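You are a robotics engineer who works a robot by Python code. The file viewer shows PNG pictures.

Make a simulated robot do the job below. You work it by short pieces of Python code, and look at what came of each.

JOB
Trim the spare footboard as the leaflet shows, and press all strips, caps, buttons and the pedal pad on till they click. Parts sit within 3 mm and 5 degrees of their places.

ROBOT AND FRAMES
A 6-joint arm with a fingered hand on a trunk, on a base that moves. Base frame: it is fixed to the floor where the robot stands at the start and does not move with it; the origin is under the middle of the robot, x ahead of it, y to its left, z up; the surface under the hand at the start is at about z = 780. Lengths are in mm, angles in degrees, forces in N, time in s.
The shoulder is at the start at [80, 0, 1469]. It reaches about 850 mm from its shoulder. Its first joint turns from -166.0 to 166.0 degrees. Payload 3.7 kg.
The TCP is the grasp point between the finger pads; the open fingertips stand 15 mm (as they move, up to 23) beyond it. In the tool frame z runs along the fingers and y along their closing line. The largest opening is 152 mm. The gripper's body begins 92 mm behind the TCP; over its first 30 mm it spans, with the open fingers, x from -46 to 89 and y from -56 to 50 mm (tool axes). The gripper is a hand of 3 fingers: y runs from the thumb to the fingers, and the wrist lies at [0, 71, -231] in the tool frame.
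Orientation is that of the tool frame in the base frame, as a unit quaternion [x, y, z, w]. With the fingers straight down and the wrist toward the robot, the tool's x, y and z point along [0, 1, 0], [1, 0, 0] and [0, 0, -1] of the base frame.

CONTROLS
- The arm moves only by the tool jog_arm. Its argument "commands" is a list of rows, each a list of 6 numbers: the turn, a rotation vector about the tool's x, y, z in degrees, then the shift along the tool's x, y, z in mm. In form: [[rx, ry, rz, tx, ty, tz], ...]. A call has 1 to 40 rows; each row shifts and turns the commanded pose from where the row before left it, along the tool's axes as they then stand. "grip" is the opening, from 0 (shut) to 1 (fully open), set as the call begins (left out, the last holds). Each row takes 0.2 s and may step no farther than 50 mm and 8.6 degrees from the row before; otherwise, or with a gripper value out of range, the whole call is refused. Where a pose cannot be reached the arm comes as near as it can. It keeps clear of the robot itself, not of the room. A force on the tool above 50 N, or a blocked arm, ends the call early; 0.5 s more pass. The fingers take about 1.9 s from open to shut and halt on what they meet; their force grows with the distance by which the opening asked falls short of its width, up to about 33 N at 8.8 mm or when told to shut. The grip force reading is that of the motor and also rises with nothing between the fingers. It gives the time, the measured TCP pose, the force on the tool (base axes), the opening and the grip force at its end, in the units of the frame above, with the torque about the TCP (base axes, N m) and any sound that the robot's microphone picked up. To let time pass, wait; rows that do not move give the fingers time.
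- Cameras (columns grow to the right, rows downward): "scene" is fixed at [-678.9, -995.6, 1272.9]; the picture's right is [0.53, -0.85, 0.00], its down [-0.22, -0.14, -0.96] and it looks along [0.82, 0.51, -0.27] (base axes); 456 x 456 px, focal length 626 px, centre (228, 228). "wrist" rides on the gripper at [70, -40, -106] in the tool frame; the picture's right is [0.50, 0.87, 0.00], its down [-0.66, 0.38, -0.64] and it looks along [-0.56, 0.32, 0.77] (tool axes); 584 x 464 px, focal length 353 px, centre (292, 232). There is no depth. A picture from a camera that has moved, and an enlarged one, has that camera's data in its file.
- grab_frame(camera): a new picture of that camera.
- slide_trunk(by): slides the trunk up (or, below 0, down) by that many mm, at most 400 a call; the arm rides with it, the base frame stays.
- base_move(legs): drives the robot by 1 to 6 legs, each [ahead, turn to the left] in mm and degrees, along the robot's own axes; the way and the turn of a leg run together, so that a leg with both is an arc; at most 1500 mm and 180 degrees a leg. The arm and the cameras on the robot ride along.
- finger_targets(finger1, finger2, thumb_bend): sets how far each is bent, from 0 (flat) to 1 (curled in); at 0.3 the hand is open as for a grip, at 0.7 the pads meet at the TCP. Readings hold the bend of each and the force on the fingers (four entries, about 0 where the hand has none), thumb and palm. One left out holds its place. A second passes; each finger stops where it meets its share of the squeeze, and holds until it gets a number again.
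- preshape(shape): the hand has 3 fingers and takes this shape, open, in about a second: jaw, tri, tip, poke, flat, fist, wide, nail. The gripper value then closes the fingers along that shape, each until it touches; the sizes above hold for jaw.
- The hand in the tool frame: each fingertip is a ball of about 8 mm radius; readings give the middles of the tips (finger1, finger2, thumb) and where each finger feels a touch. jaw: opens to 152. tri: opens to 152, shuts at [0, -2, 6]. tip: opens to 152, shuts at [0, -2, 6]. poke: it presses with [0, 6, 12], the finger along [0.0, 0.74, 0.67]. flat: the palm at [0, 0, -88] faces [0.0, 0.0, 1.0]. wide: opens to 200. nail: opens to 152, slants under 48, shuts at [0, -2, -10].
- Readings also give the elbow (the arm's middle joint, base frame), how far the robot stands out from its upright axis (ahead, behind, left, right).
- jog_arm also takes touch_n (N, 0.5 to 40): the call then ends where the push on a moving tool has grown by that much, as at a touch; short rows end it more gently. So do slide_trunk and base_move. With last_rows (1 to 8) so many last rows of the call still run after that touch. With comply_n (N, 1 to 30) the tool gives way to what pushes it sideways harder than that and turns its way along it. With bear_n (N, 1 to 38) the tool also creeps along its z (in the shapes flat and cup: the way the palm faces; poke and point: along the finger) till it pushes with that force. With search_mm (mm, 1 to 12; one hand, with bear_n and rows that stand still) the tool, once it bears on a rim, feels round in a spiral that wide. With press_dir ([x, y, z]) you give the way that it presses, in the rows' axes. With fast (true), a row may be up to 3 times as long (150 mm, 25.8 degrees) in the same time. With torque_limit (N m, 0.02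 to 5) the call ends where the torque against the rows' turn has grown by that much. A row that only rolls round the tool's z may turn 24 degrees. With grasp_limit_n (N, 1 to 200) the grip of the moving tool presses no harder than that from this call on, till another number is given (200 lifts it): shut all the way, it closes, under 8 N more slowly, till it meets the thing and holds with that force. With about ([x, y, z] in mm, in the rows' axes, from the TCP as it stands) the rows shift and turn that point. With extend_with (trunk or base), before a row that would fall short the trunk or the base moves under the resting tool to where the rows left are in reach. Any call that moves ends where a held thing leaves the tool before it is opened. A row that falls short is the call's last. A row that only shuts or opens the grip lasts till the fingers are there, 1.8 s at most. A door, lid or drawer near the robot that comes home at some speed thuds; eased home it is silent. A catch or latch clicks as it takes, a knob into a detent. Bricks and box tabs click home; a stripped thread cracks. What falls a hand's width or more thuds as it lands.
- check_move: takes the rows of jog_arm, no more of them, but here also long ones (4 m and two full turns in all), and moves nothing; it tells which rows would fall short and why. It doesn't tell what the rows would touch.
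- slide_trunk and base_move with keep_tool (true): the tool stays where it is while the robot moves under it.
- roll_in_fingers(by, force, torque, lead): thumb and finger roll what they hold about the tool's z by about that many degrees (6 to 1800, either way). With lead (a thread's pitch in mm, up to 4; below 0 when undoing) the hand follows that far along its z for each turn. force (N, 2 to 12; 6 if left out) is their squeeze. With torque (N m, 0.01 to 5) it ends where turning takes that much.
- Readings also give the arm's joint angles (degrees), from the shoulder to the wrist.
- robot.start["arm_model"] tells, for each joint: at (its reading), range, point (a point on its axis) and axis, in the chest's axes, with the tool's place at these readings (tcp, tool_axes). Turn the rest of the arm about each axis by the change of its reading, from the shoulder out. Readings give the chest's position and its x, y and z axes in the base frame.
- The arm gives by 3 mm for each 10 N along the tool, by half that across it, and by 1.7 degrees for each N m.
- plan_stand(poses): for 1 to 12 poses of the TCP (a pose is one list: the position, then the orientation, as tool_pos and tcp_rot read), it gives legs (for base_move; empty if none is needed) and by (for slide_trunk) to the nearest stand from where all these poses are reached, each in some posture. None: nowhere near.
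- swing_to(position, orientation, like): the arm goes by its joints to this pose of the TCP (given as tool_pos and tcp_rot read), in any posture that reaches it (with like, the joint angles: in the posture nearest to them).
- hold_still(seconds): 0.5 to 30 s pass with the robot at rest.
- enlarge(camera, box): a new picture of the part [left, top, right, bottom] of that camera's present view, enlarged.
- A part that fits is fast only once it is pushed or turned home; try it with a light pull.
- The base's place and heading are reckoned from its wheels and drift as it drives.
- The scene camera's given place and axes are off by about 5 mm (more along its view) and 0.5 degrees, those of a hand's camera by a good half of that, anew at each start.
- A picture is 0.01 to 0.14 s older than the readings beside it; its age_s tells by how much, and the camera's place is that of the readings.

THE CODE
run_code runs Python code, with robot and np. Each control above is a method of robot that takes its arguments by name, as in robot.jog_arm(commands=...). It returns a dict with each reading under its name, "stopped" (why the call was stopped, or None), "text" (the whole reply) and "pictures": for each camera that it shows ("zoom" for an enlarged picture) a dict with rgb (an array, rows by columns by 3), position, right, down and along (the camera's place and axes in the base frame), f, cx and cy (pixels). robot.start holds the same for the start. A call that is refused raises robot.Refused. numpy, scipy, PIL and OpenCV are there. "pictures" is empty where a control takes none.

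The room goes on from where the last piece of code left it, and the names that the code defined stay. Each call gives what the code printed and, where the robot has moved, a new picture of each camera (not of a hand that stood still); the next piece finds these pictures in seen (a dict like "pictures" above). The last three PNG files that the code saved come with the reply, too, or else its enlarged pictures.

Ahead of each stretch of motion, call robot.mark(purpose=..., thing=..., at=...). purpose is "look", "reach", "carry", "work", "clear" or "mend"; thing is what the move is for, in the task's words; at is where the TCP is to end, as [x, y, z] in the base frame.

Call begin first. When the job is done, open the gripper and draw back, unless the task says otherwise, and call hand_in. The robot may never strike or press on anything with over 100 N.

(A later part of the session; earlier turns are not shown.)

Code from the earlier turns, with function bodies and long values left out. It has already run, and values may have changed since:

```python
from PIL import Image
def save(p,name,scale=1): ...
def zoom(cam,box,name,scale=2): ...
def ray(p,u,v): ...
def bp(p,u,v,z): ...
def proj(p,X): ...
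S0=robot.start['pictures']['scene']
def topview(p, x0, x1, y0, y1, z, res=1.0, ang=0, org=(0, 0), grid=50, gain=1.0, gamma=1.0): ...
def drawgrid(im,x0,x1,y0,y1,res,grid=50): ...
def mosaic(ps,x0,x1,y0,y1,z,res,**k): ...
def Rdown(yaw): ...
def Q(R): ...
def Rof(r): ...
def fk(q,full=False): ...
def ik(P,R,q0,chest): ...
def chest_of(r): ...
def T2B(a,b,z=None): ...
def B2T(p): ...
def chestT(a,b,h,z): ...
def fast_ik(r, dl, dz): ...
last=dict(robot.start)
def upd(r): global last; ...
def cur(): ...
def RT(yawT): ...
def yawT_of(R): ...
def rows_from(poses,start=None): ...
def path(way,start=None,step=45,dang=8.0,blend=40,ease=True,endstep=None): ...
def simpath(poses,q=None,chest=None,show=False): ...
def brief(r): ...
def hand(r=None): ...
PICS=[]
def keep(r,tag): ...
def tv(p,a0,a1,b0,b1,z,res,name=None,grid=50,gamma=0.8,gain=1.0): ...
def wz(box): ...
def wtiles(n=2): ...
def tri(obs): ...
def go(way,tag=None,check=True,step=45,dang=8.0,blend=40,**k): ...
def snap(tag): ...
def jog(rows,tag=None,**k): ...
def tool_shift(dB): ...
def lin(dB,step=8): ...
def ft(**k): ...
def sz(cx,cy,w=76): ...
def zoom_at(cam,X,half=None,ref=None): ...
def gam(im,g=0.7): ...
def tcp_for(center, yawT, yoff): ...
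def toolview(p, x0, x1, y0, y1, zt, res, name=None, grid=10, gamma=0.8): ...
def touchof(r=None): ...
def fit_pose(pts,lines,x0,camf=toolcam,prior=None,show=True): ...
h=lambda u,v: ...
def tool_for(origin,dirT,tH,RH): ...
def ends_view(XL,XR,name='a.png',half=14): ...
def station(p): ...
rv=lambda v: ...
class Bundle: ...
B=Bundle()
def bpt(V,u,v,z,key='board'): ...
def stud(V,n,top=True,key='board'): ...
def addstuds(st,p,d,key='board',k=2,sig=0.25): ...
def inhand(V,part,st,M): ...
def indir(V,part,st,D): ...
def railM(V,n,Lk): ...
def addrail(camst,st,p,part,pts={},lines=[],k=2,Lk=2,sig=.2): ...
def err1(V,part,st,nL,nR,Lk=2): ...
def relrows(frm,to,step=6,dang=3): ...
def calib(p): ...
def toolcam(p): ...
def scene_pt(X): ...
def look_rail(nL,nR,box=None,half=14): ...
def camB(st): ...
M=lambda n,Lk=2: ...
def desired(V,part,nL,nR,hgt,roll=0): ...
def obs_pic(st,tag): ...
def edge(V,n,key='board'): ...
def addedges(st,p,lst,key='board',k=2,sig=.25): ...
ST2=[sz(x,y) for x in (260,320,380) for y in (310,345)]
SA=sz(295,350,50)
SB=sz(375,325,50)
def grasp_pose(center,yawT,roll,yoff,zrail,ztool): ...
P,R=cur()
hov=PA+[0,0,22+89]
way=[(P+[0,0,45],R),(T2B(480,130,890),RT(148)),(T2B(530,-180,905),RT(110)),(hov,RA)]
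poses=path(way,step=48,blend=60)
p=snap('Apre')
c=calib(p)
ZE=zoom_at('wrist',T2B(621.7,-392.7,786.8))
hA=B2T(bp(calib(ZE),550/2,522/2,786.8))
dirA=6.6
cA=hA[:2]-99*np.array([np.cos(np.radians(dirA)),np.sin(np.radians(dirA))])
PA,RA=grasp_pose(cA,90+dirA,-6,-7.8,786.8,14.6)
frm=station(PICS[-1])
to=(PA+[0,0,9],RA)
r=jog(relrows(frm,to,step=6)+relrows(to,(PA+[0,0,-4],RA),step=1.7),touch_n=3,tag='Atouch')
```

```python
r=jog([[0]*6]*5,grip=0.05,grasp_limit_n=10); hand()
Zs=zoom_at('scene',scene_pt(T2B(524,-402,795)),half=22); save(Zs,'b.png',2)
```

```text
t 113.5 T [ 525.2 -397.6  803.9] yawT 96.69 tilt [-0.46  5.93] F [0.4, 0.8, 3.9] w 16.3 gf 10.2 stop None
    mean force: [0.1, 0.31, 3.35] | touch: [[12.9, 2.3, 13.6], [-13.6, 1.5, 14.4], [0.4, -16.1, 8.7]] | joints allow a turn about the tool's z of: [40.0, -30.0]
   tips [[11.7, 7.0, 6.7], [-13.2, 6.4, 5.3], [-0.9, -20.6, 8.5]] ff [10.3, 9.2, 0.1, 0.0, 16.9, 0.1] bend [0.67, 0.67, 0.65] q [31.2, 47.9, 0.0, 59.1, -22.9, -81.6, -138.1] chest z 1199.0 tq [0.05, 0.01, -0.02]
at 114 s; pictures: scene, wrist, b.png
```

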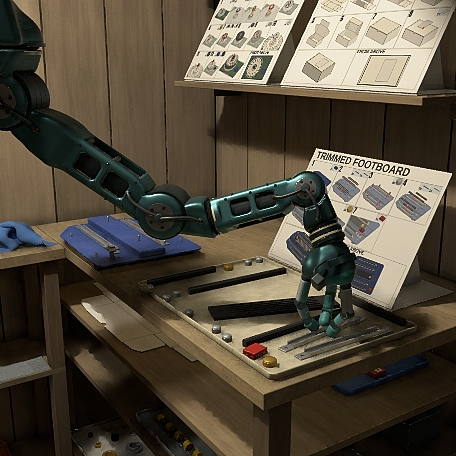

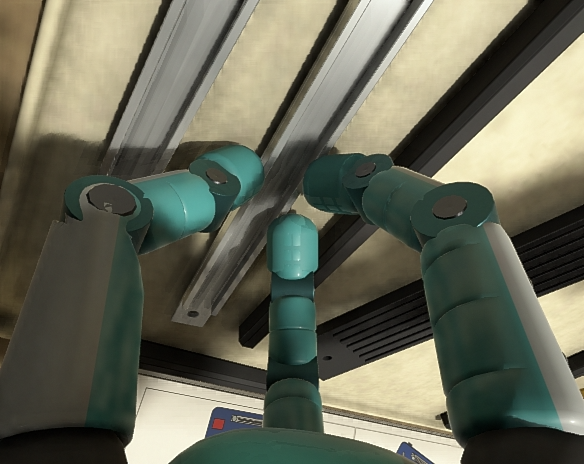

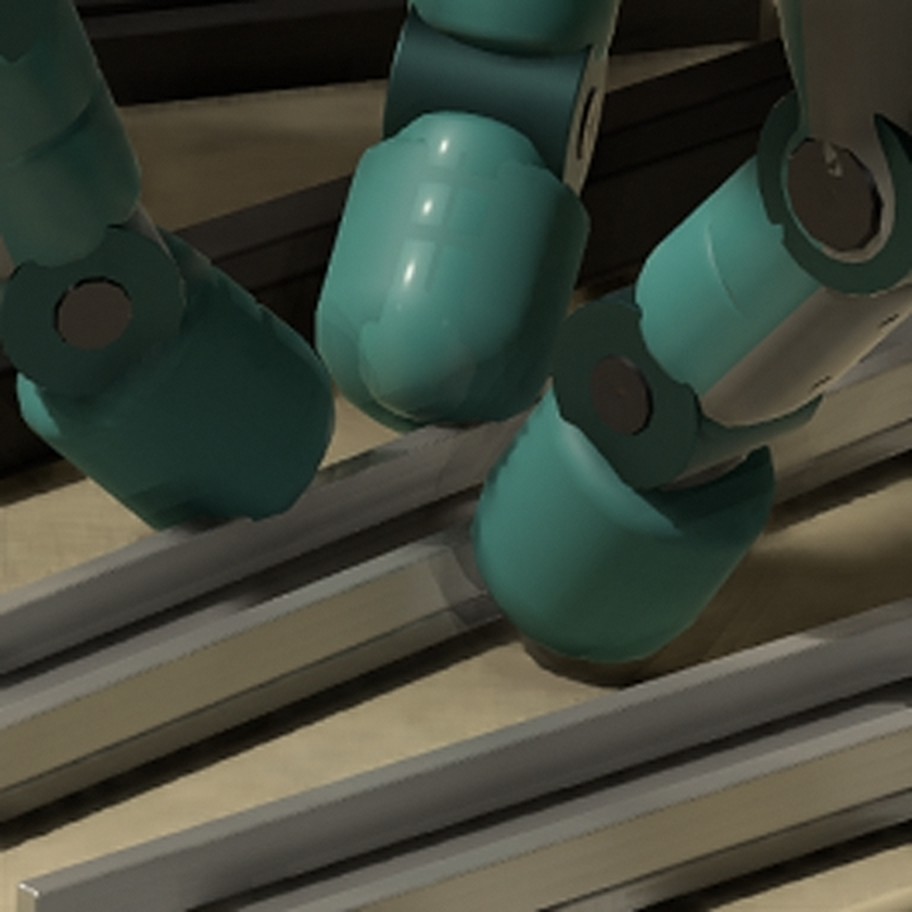

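```python
robot.mark(purpose='carry',thing='short channel',at=T2B(318,300,825).tolist())
r=jog(lin([0,0,4],4)+lin([0,0,8],8)+[[0]*6],tag='Alift'); hand()
ZE0=zoom_at('wrist',cur()[0]+cur()[1]@np.array([-99,-7,15]))
r=upd(robot.hold_still(seconds=2)); brief(r); hand(); p=snap('Alift2')
ZE=zoom_at('wrist',cur()[0]+cur()[1]@np.array([-99,-7,15])); save(ZE,'a.png',2)
print(ZE0['cx'],ZE0['cy'],ZE['cx'],ZE['cy'])
Image.fromarray(np.hstack([gam(ZE0['rgb']),gam(ZE['rgb'])])).save('b.png')
SA=zoom_at('scene',scene_pt(T2B(425,-415,799)),half=16); SB=zoom_at('scene',scene_pt(T2B(622,-393,799)),half=16)
Image.fromarray(np.hstack([gam(SA['rgb']),gam(SB['rgb'])])).resize((1368,684),Image.LANCZOS).save('c.png')
```

```text
t 114.3 T [ 524.5 -398.7  813.2] yawT 96.56 tilt [-0.64  5.76] F [0.1, -0.5, -0.2] w 15.5 gf 9.9 stop None
    touch: [[12.1, 0.8, 15.8], [-13.1, 2.3, 15.0], [0.3, -16.9, 8.9]] | joints allow a turn about the tool's z of: [40.0, -30.0]
   tips [[11.5, 5.5, 6.2], [-12.3, 7.7, 6.5], [-0.5, -21.9, 7.8]] ff [9.7, 8.9, 0.1, 0.0, 18.1, 0.0] bend [0.68, 0.67, 0.65] q [31.2, 48.2, 0.0, 60.8, -22.9, -83.3, -138.9] chest z 1198.9 tq [-0.02, 0.02, -0.01]
t 116.3 T [ 524.8 -399.   812.9] yawT 96.56 tilt [-0.64  5.76] F [-0.2, 0.0, -0.7] w 15.4 gf 10.0 stop None
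    mean force: [0.11, 0.03, -0.59] | touch: [[12.3, 1.5, 14.4], [-13.4, 2.0, 15.4], [0.0, -17.0, 8.8]]
   tips [[11.5, 5.5, 6.2], [-12.3, 7.7, 6.5], [-0.5, -21.9, 7.8]] ff [9.7, 9.0, 0.1, 0.0, 18.2, 0.0] bend [0.68, 0.67, 0.65] q [31.3, 48.2, 0.0, 60.7, -22.9, -83.2, -138.9] chest z 1200.3 tq [0.0, 0.0, 0.02]
905.0 -271.8 906.4 -271.7
at 116 s; pictures: scene, wrist, a.png, b.png, c.png
```

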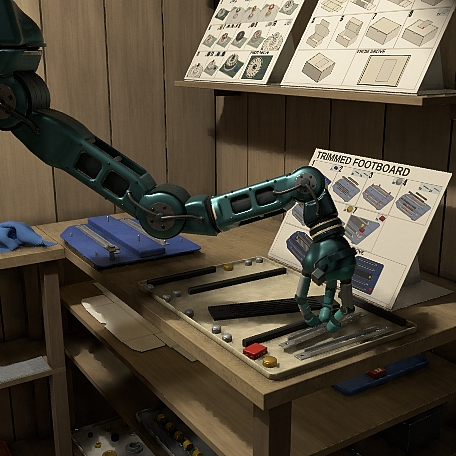

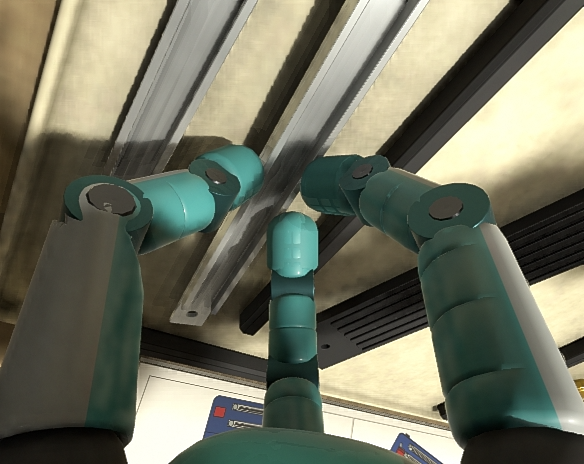

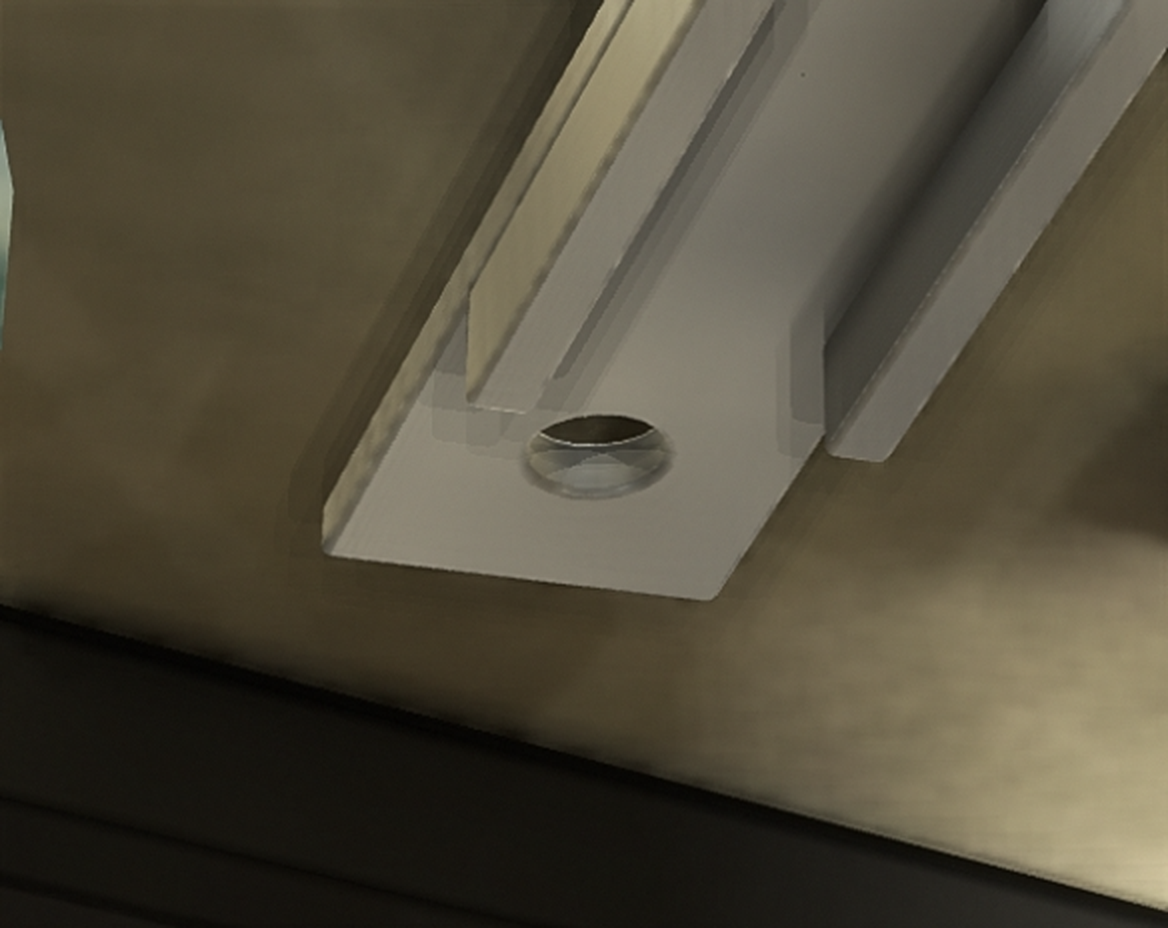

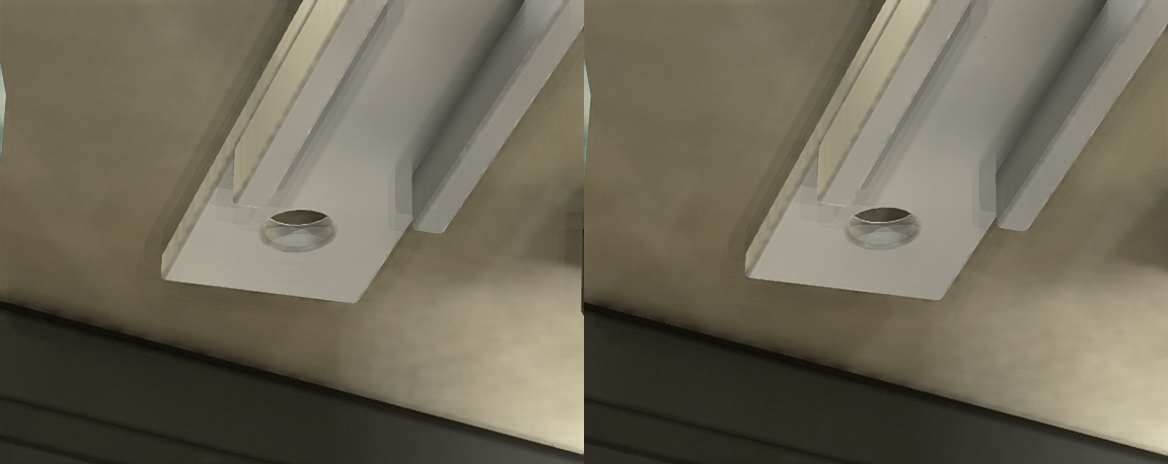

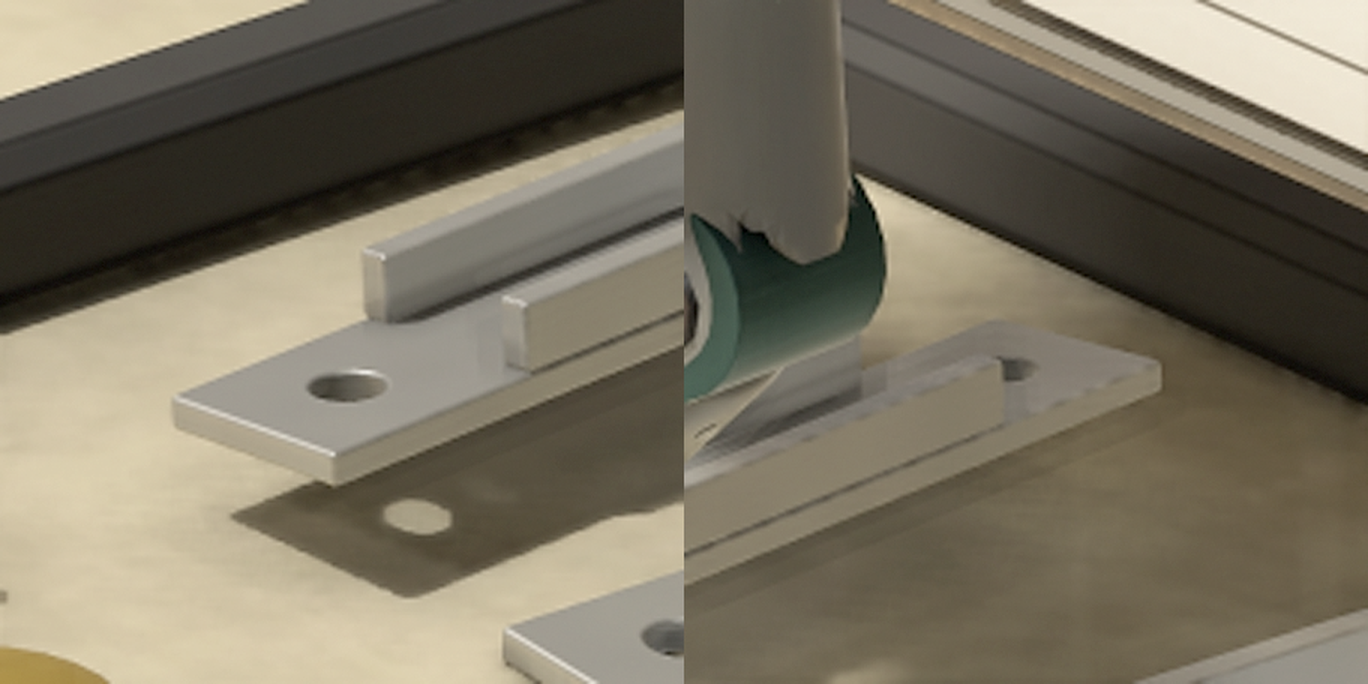

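```python
Zm=wz([270,0,470,159]); save(Zm,'b.png',2)
B.addst('Al',ZE); B.par('rail5',[-99,-7,16,10,0,0],[10,5,5,10,3,3])
addrail('Al','Al',ZE,'rail5',{'c-':(325,554),'c+':(713,602),'h':(598,456),'w+':(884,462),'w-':(470,405)},[('w+',(1168,47)),('b-',(603,0)),('w-',(700,0))],Lk=3)
addrail('scene','Al',SA,'rail5',{'H':(347,386),'C+':(173,399),'C-':(333,456),'B-':(333,487),'W+':(363,251),'W-':(524,301)},k=1.5,Lk=3)
addrail('scene','Al',SB,'rail5',{'c-':(1161-684,362),'c+':(995-684,320),'w-':(1001-684,363)},k=1.5,Lk=3,sig=.3)
B.solve(free=['rail5','st_Al','scene','odo']); print(B.val['rail5'],B.val['st_Al'])
Pg,Rg=desired(B.val,'rail5','NS_L','NS_R',2.7+5,roll=3); print(B2T(Pg),yawT_of(Rg),np.degrees(np.arccos(-Rg[2,2])))
frm=B.tool(B.val,'Al')
for up in (60,80,100):
    ch=chest_of(last); ch=(ch[0]+[0,0,up],ch[1]); st0=(frm[0]+[0,0,up],frm[1])
    way=[(T2B(545,-150,870),RT(122)@rv([-6,0,0])),(T2B(470,170,872),RT(163)@rv([-6,0,0])),(Pg+T2B(8,0,38),Rg),(Pg+[0,0,20],Rg),(Pg,Rg)]
    poses=path(way,start=st0,step=38,dang=6,blend=30); print(up,len(poses),simpath(poses,chest=ch))
```

```text
rms 0.7
   drop1 NS_L [0.42 1.46]
[-97.13  -6.92  15.59  11.83  -0.01  -0.58] [-0.5   1.2  -0.33  0.01  0.02  0.05]
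[317.37 305.9  838.58] 177.9144811486536 8.826397154424578
60 23 {'err': np.float64(0.4), 'elbow_z': 944, 'j6': -115, 'j7': 148, 'q': array([ -69.42,   17.02,    0.  ,  110.92,  -29.46, -109.91, -131.69])}
80 23 {'err': np.float64(0.0), 'elbow_z': 960, 'j6': -112, 'j7': 146, 'q': array([ -69.42,   15.43,    0.  ,  108.46,  -28.81, -106.38, -129.62])}
100 23 {'err': np.float64(0.0), 'elbow_z': 978, 'j6': -108, 'j7': 145, 'q': array([ -69.41,   14.05,    0.  ,  105.76,  -28.31, -102.8 , -127.62])}
at 116 s; pictures: b.png
```

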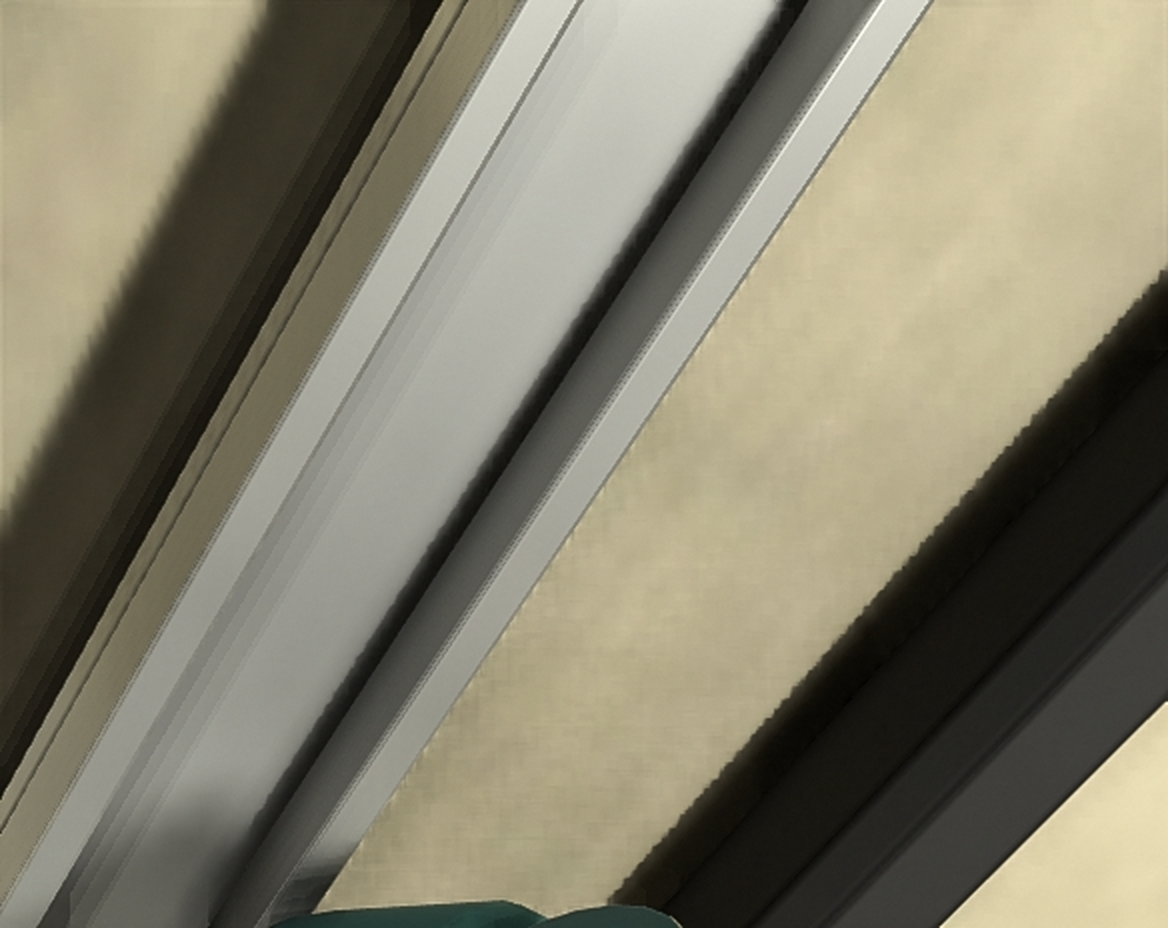

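```python
addrail('Al','Al',Zm,'rail5',{},[('w+',(935,0)),('w+',(315,912)),('w-',(522,0)),('b-',(443,0)),('b-',(0,797))],Lk=3)
B.solve(free=['rail5','st_Al']); print(B.val['rail5'])
Pg,Rg=desired(B.val,'rail5','NS_L','NS_R',2.7+5,roll=3)
r=upd(robot.slide_trunk(by=75)); brief(r); hand()
way=[(T2B(545,-150,865),RT(122)@rv([-6,0,0])),(T2B(480,170,872),RT(163)@rv([-6,0,0])),(Pg+T2B(40,0,30),Rg),(Pg+[0,0,14],Rg),(Pg,Rg)]
poses=path(way,step=40,dang=6,blend=30); print(len(poses),simpath(poses))
x=B.val['rail5']
print(min((P+R@(x[:3]+rv(x[3:])@[s,0,2.7]))[2] for P,R in poses[8:-5] for s in (-11,209)))
r=jog(rows_from(poses)+[[0]*6],tag='NSh1'); hand()
SL,SR,ZL=look_rail('NS_L','NS_R')
```

```text
rms 0.7
   drop1 NS_L [0.42 1.46]
[-97.29  -6.89  15.7   11.84  -0.01  -0.53]
t 117.8 T [ 524.9 -397.7  888.9] yawT 96.56 tilt [-0.64  5.76] F [0.2, -0.3, 0.0] w 15.4 gf 9.9 stop None
    touch: [[12.3, 1.3, 14.9], [-13.3, 1.3, 14.6], [-0.1, -17.1, 8.4]]
   tips [[11.5, 5.5, 6.2], [-12.3, 7.7, 6.5], [-0.5, -21.9, 7.8]] ff [9.7, 8.9, 0.0, 0.0, 18.2, 0.1] bend [0.68, 0.67, 0.65] q [31.2, 48.3, 0.0, 61.0, -22.9, -83.7, -139.0] chest z 1271.4 tq [-0.01, 0.03, -0.01]
22 {'err': np.float64(0.0), 'elbow_z': 953, 'j6': -110, 'j7': 147, 'q': array([ -69.47,   16.23,    0.  ,  109.43,  -29.09, -107.94, -130.52])}
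847.7989828808161
t 122.6 T [318.6 306.7 837.9] yawT 177.80 tilt [-8.49  0.07] F [-0.6, -0.7, -1.0] w 15.5 gf 9.9 stop None
    touch: [[12.3, 0.7, 15.1], [-11.4, 1.1, 14.9], [-0.2, -17.7, 8.5]] | joints allow a turn about the tool's z of: [10.0, -50.0]
   tips [[11.5, 5.5, 6.2], [-12.3, 7.7, 6.5], [-0.5, -21.9, 7.8]] ff [9.3, 8.5, 0.1, 0.0, 17.6, 0.0] bend [0.68, 0.68, 0.65] q [-69.4, 16.0, 0.0, 109.4, -29.2, -107.6, -130.4] chest z 1271.0 tq [-0.01, -0.03, 0.03]
at 123 s; pictures: scene, wrist, a.png, b.png
```

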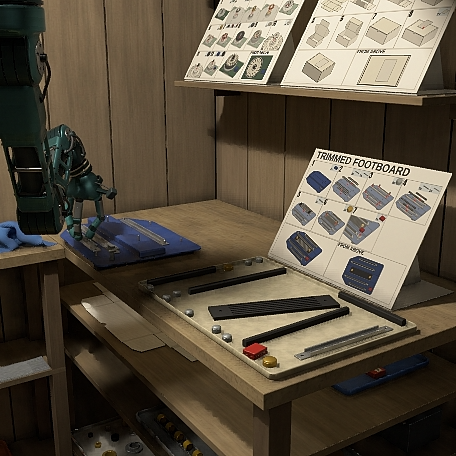

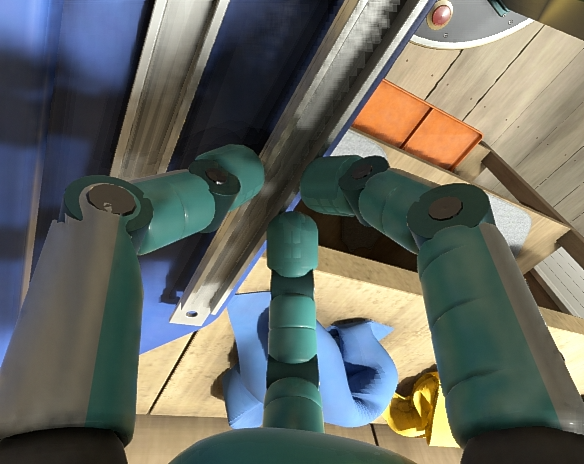

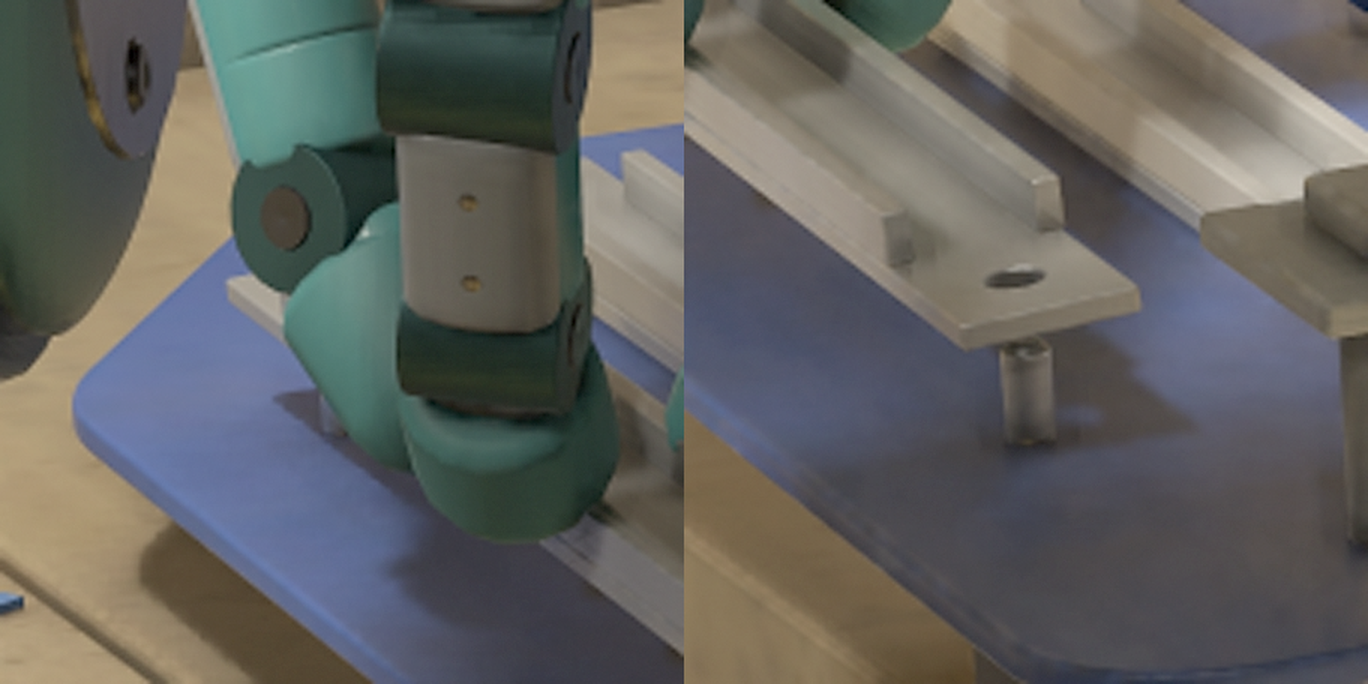

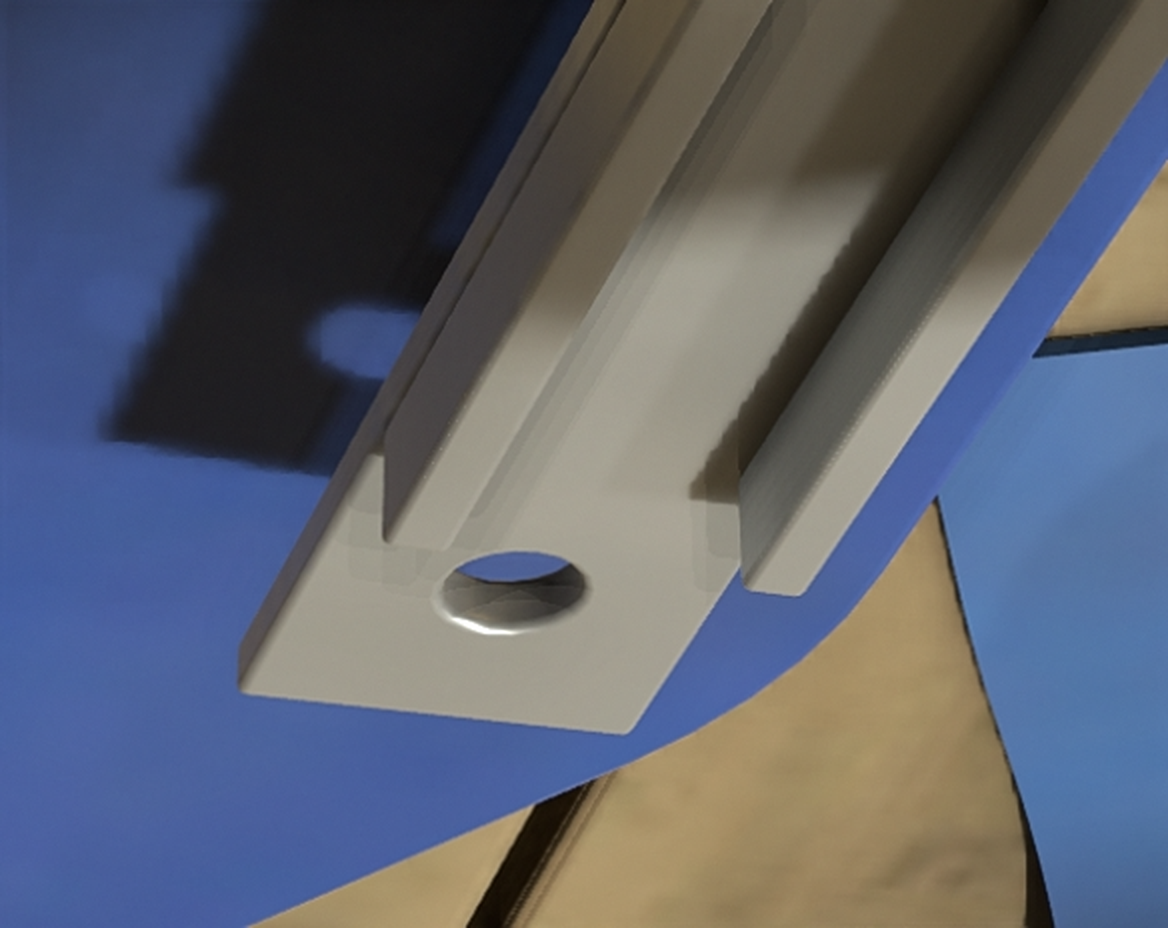

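```python
B.addst('s1',ZL); B.par('rail6',B.val['rail5'],[.7,.4,.7,1.5,.4,.3])
addrail('s1','s1',ZL,'rail6',{'c-':(241,692),'c+':(629,736),'h':(512,593),'w-':(385,541),'w+':(803,597)},[('w+',(1168,62)),('b-',(596,0))],Lk=3)
addedges('s1',ZL,[('chN',(255,925),(690,737)),('near',(940,495),(1165,163))])
addrail('scene','s1',SR,'rail6',{'H':(1014-684,277),'C+':(962-684,327),'B+':(963-684,351),'C-':(1140-684,288),'B-':(1141-684,311),'W-':(1059-684,178),'W+':(882-684,214)},k=1.5,Lk=3)
addrail('scene','s1',SL,'rail6',{'c+':(227,280),'b+':(229,300)},k=1.5,Lk=3,sig=.25)
addstuds('scene',SR,dict(NS_R=(1025-684,344),NS_Rb=(1029-684,438)),k=1.5,sig=.2)
B.solve(free=['rail6','st_s1','board','edges','wrist','scene','odo','dims'])
print(B.sig(lambda V:err1(V,'rail6','s1','NS_L','NS_R',3)),B.val['rail6'],B.val['st_s1'])
```

```text
rms 0.69
   drop1 NS_L [0.46 1.46]
(array([ 0.69,  1.83,  6.32, -0.02,  1.85,  6.1 ]), array([0.18, 0.53, 0.21, 0.22, 0.53, 0.2 ])) [-98.11  -6.92  16.09  11.77  -0.18  -0.42] [-0.52  0.72 -0.08  0.05 -0.01  0.04]
at 123 s; pictures: none, as the robot has not moved
```

```python
frm=B.tool(B.val,'s1'); to=desired(B.val,'rail6','NS_L','NS_R',2.7+1.0,roll=3); to=(to[0]+T2B(0,-0.3,0),to[1])
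to2=(to[0]+[0,0,-8.5],to[1])
rows=relrows(frm,to)+[[0]*6]+relrows(to,to2,step=1.4); print(np.round(rows[0],2))
r=jog(rows,touch_n=2.5,tag='NSdown'); hand()
SL,SR,ZL=look_rail('NS_L','NS_R')
```

```text
[-0.23  0.09 -0.19  2.15 -0.19  2.5 ]
t 124.7 T [318.2 303.8 826.9] yawT 178.25 tilt [-9.06  0.42] F [-0.6, -0.9, 0.8] w 15.5 gf 10.4 stop None
    touch: [[11.8, 0.9, 14.6], [-12.0, 1.8, 15.0], [-0.1, -16.5, 9.2]] | joints allow a turn about the tool's z of: [20.0, -50.0]
   tips [[11.5, 5.5, 6.2], [-12.3, 7.7, 6.5], [-0.5, -21.9, 7.8]] ff [9.4, 8.6, 0.0, 0.0, 17.7, 0.1] bend [0.68, 0.68, 0.65] q [-68.9, 14.9, 0.0, 108.5, -28.1, -105.7, -129.8] chest z 1271.0 tq [0.01, 0.01, 0.0]
at 125 s; pictures: scene, wrist, a.png, b.png
```

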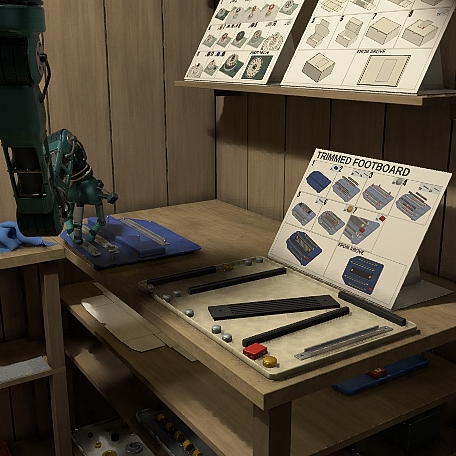

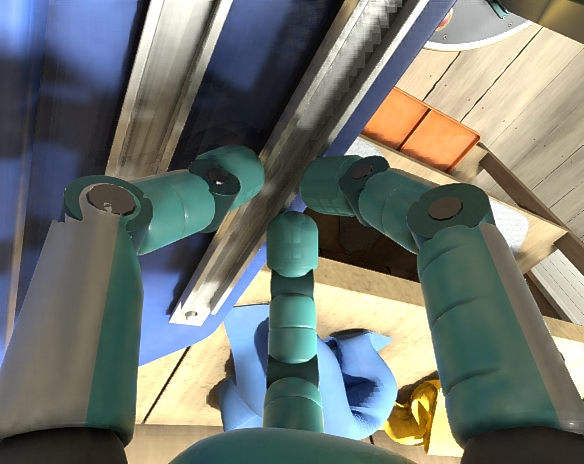

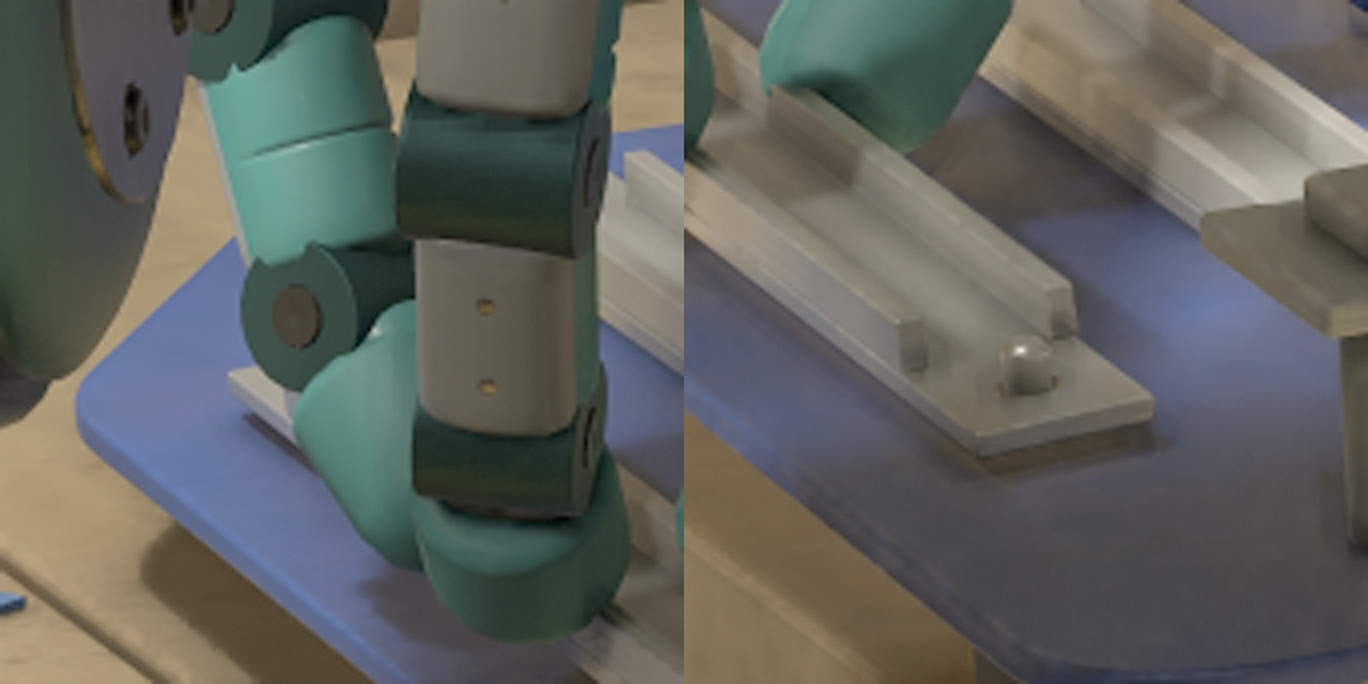

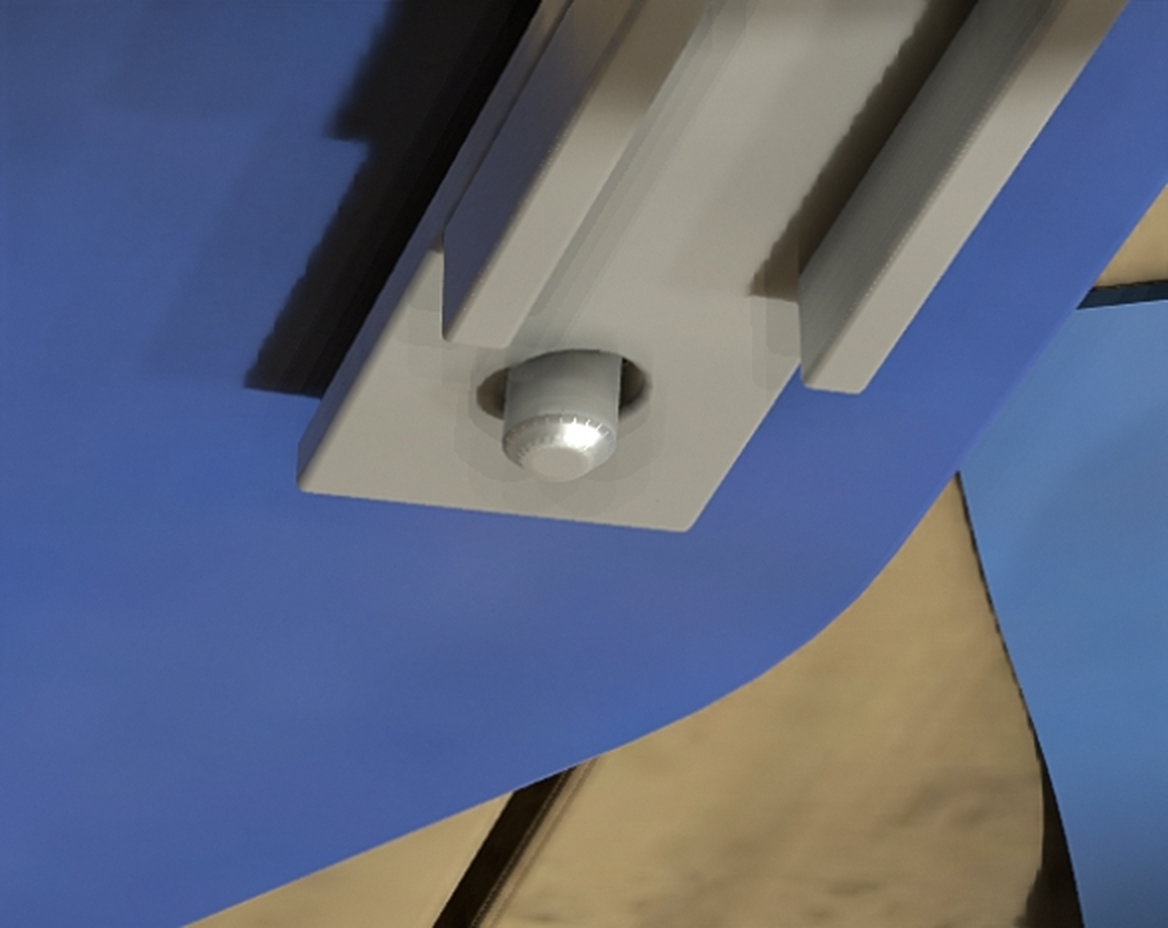

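```python
robot.mark(purpose='clear',thing='short channel',at=T2B(320,300,865).tolist())
r=jog(lin([0,0,-1])+[[0]*6]*2,grip=0.25); hand()
PB,RB=grasp_pose((530.5,-451.4),90.5,-6,-7.8,786.8,14.6); print(B2T(PB))
P,R=cur()
for dn in (90,110,130):
    hov=PB+[0,0,22+dn]
    way=[(P+T2B(10,0,42),R),(T2B(470,130,885),RT(152)@rv([-4,0,0])),(T2B(540,-200,910),RT(112)@rv([-5,0,0])),(hov,RB)]
    poses=path(way,step=48,blend=60); s=simpath(poses); ch=chest_of(last)
    print(dn,len(poses),s,simpath([(PB,RB)],q=s['q'],chest=(ch[0]-[0,0,dn],ch[1])))
```

```text
t 125.6 T [316.6 302.6 826.4] yawT 178.26 tilt [-8.99  0.51] F [-0.4, 0.1, 0.0] w 39.4 gf 0.0 stop None
    mean force: [0.19, -0.19, -0.15] | joints allow a turn about the tool's z of: [20.0, -50.0]
   tips [[24.2, 13.7, 5.1], [-23.5, 13.9, 5.9], [-0.8, -27.6, 5.7]] ff [0.0, 0.1, 0.0, 0.1, 0.0, 0.0] bend [0.6, 0.6, 0.6] q [-68.9, 14.8, 0.0, 108.4, -28.1, -105.4, -129.7] chest z 1271.0 tq [0.01, -0.01, 0.02]
[ 530.45 -445.17  802.14]
90 20 {'err': np.float64(0.0), 'elbow_z': 954, 'j6': -113, 'j7': 146, 'q': array([  34.28,   59.29,    0.  ,   43.68,  -24.44,  -79.15, -133.73])} {'err': np.float64(0.0), 'elbow_z': 1034, 'j6': -75, 'j7': 132, 'q': array([  34.28,   58.86,    0.  ,   39.83,  -24.85,  -75.26, -131.9 ])}
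110 20 {'err': np.float64(0.0), 'elbow_z': 954, 'j6': -113, 'j7': 146, 'q': array([  34.28,   60.07,    0.  ,   46.34,  -24.21,  -82.29, -135.17])} {'err': np.float64(0.0), 'elbow_z': 1016, 'j6': -79, 'j7': 134, 'q': array([  34.28,   59.23,    0.  ,   43.37,  -24.47,  -78.82, -133.58])}
130 20 {'err': np.float64(0.0), 'elbow_z': 954, 'j6': -113, 'j7': 146, 'q': array([  34.28,   61.14,    0.  ,   48.39,  -24.07,  -85.13, -136.45])} {'err': np.float64(0.0), 'elbow_z': 1000, 'j6': -82, 'j7': 135, 'q': array([  34.28,   59.98,    0.  ,   46.1 ,  -24.23,  -81.99, -135.03])}
at 126 s; pictures: scene, wrist
```

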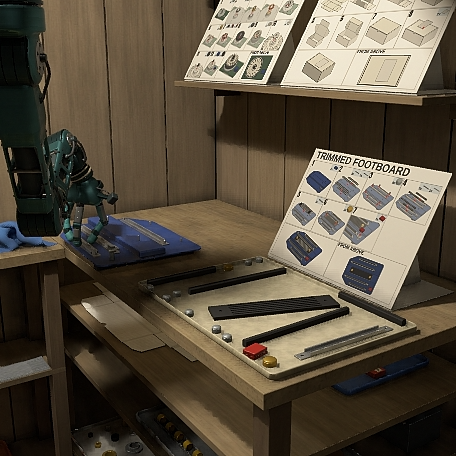

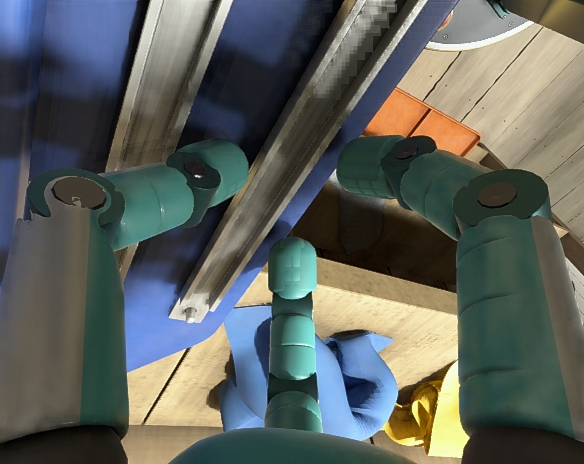

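```python
robot.mark(purpose='reach',thing='second short channel',at=PB.tolist())
dn=70; hov=PB+[0,0,22+dn]
way=[(P+T2B(10,0,42),R),(T2B(470,130,880),RT(152)@rv([-4,0,0])),(T2B(540,-200,890),RT(112)@rv([-5,0,0])),(hov,RB)]
poses=path(way,step=48,blend=60); print(simpath(poses))
r=jog(rows_from(poses),grip=0.27); hand()
r=upd(robot.slide_trunk(by=-dn)); brief(r); hand()
p=snap('Bpre'); c=calib(p)
ZE=zoom_at('wrist',T2B(629,-450.5,786.8)); save(ZE,'b.png',2)
tv(c,420,660,-520,-380,792.8,0.25,'a.png',grid=20)
```

```text
{'err': np.float64(0.0), 'elbow_z': 954, 'j6': -113, 'j7': 145, 'q': array([  34.28,   58.88,    0.  ,   40.22,  -24.81,  -75.64, -132.08])}
t 130.2 T [ 531.  -443.2  897.3] yawT 90.61 tilt [0.13 5.77] F [0.6, 0.2, -0.4] w 41.1 gf 0.1 stop None
    joints allow a turn about the tool's z of: [10.0, -30.0]
   tips [[25.3, 13.2, 6.5], [-24.8, 13.8, 5.7], [0.0, -28.8, 5.9]] ff [0.0, 0.1, 0.1, 0.0, 0.0, 0.1] bend [0.59, 0.59, 0.59] q [33.9, 58.8, 0.0, 40.9, -25.1, -76.1, -131.8] chest z 1271.0 tq [0.0, 0.03, -0.01]
t 131.7 T [ 530.6 -443.5  828.6] yawT 90.60 tilt [0.05 5.64] F [-0.4, 0.3, 0.7] w 41.1 gf 0.1 stop None
   tips [[25.3, 13.2, 6.5], [-24.8, 13.8, 5.7], [0.0, -28.8, 5.9]] ff [0.0, 0.0, 0.0, 0.0, 0.0, 0.0] bend [0.59, 0.59, 0.59] q [33.9, 58.8, 0.0, 40.0, -25.2, -75.2, -131.5] chest z 1204.9 tq [0.0, -0.02, 0.04]
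at 132 s; pictures: scene, wrist, b.png, a.png
```

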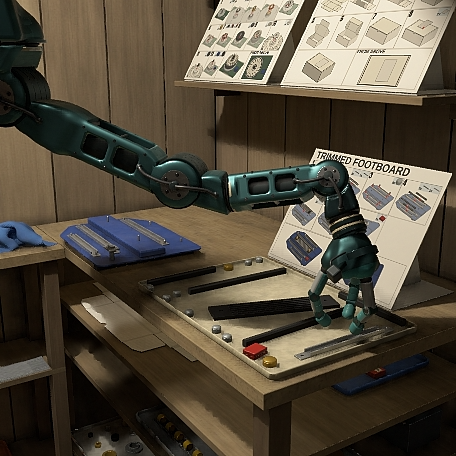

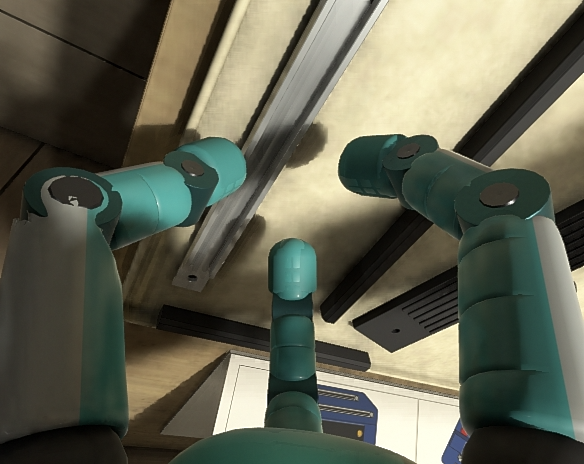

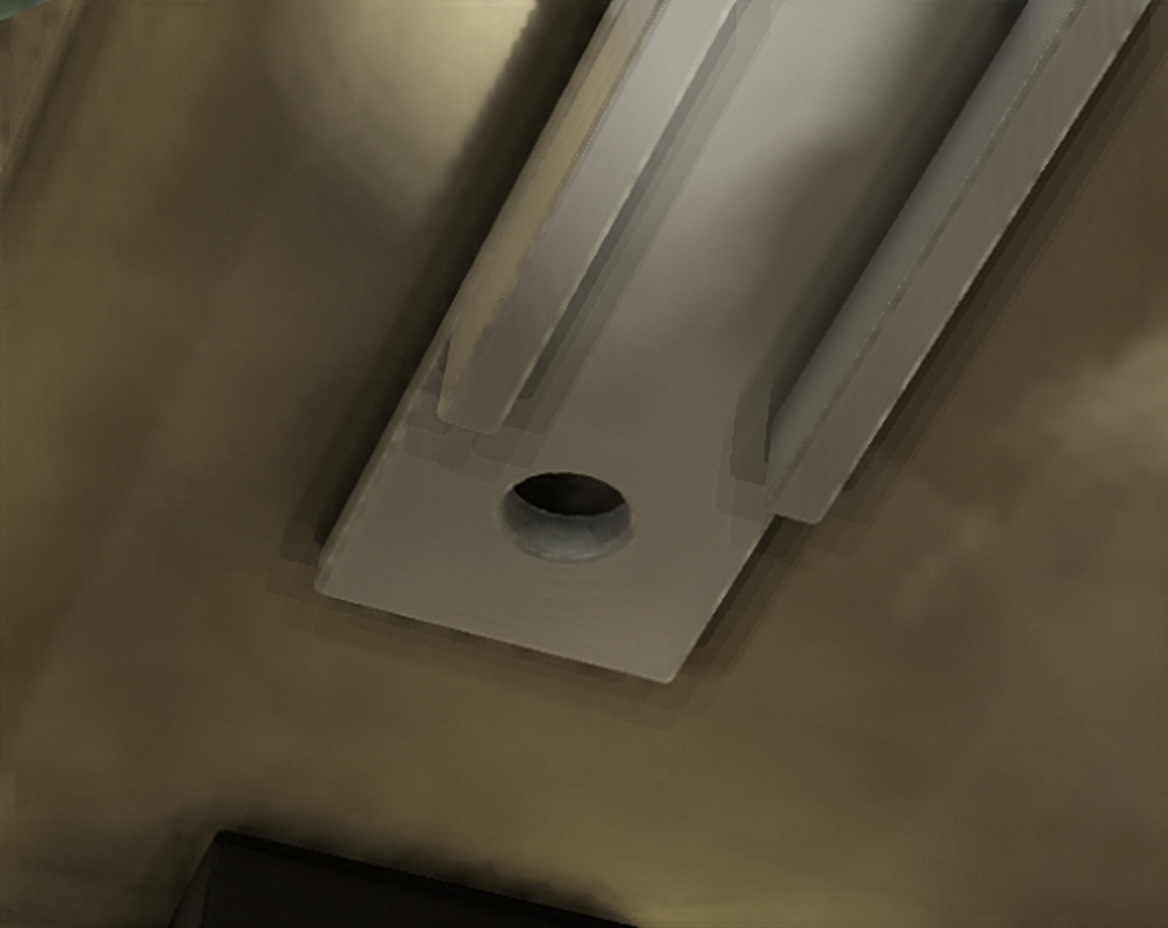

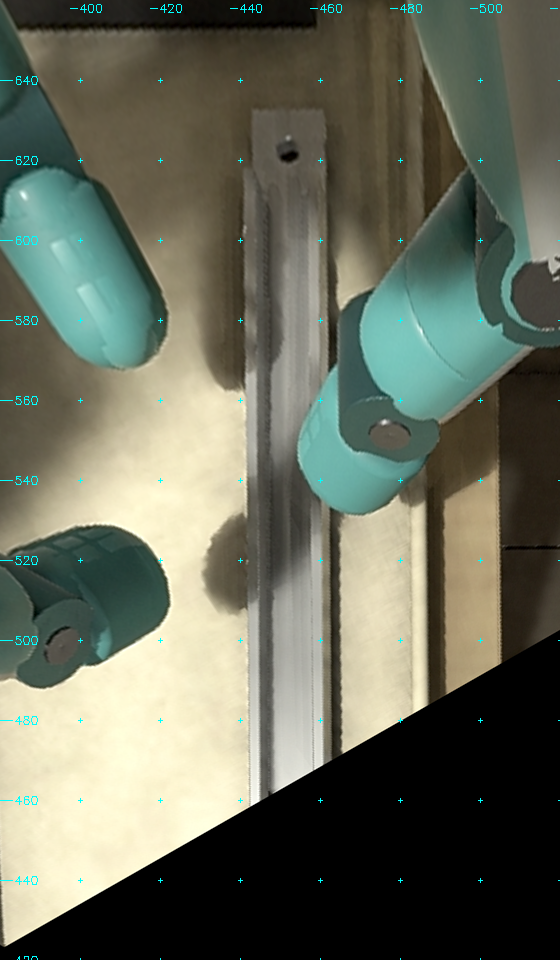

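```python
hB=B2T(bp(calib(ZE),565/2,516/2,786.8)); print(hB)
cB=np.array([hB[0]-99,-451.1])
PB,RB=grasp_pose(cB,90.35,-6,-9.2,786.8,14.6)
frm=station(PICS[-1]); to=(PB+[0,0,10],RB)
r=jog(relrows(frm,to,step=5)+relrows(to,(PB+[0,0,-4],RB),step=1.7),touch_n=3,grip=0.245,tag='Btouch'); hand()
toolview(PICS[-1],-130,90,-70,60,8,0.25,'a.png')
```

```text
[ 629.48 -450.08  786.8 ]
t 134.9 T [ 531.5 -445.4  802.5] yawT 90.48 tilt [-0.25  5.92] F [-0.6, 0.0, 1.1] w 36.6 gf 0.0 stop stopped in row 13: the force on the tool changed by as much as was asked; the commanded pose now lies on the row's line, as far along as the tool got
    touch: [-, -, [-2.1, -29.1, 15.4]] | joints allow a turn about the tool's z of: [0.0, -30.0] | stopped in row 13: the force on the tool changed by as much as was asked; the commanded pose now lies on the row's line, as far along as the tool got
   tips [[23.4, 13.0, 6.7], [-22.5, 13.1, 5.4], [0.2, -26.6, 5.7]] ff [0.1, 0.1, 0.0, 0.0, 1.5, 0.0] bend [0.6, 0.6, 0.6] q [33.9, 61.1, 0.0, 29.2, -26.5, -68.0, -127.8] chest z 1204.9 tq [-0.05, 0.0, 0.03]
at 135 s; pictures: scene, wrist, a.png
```

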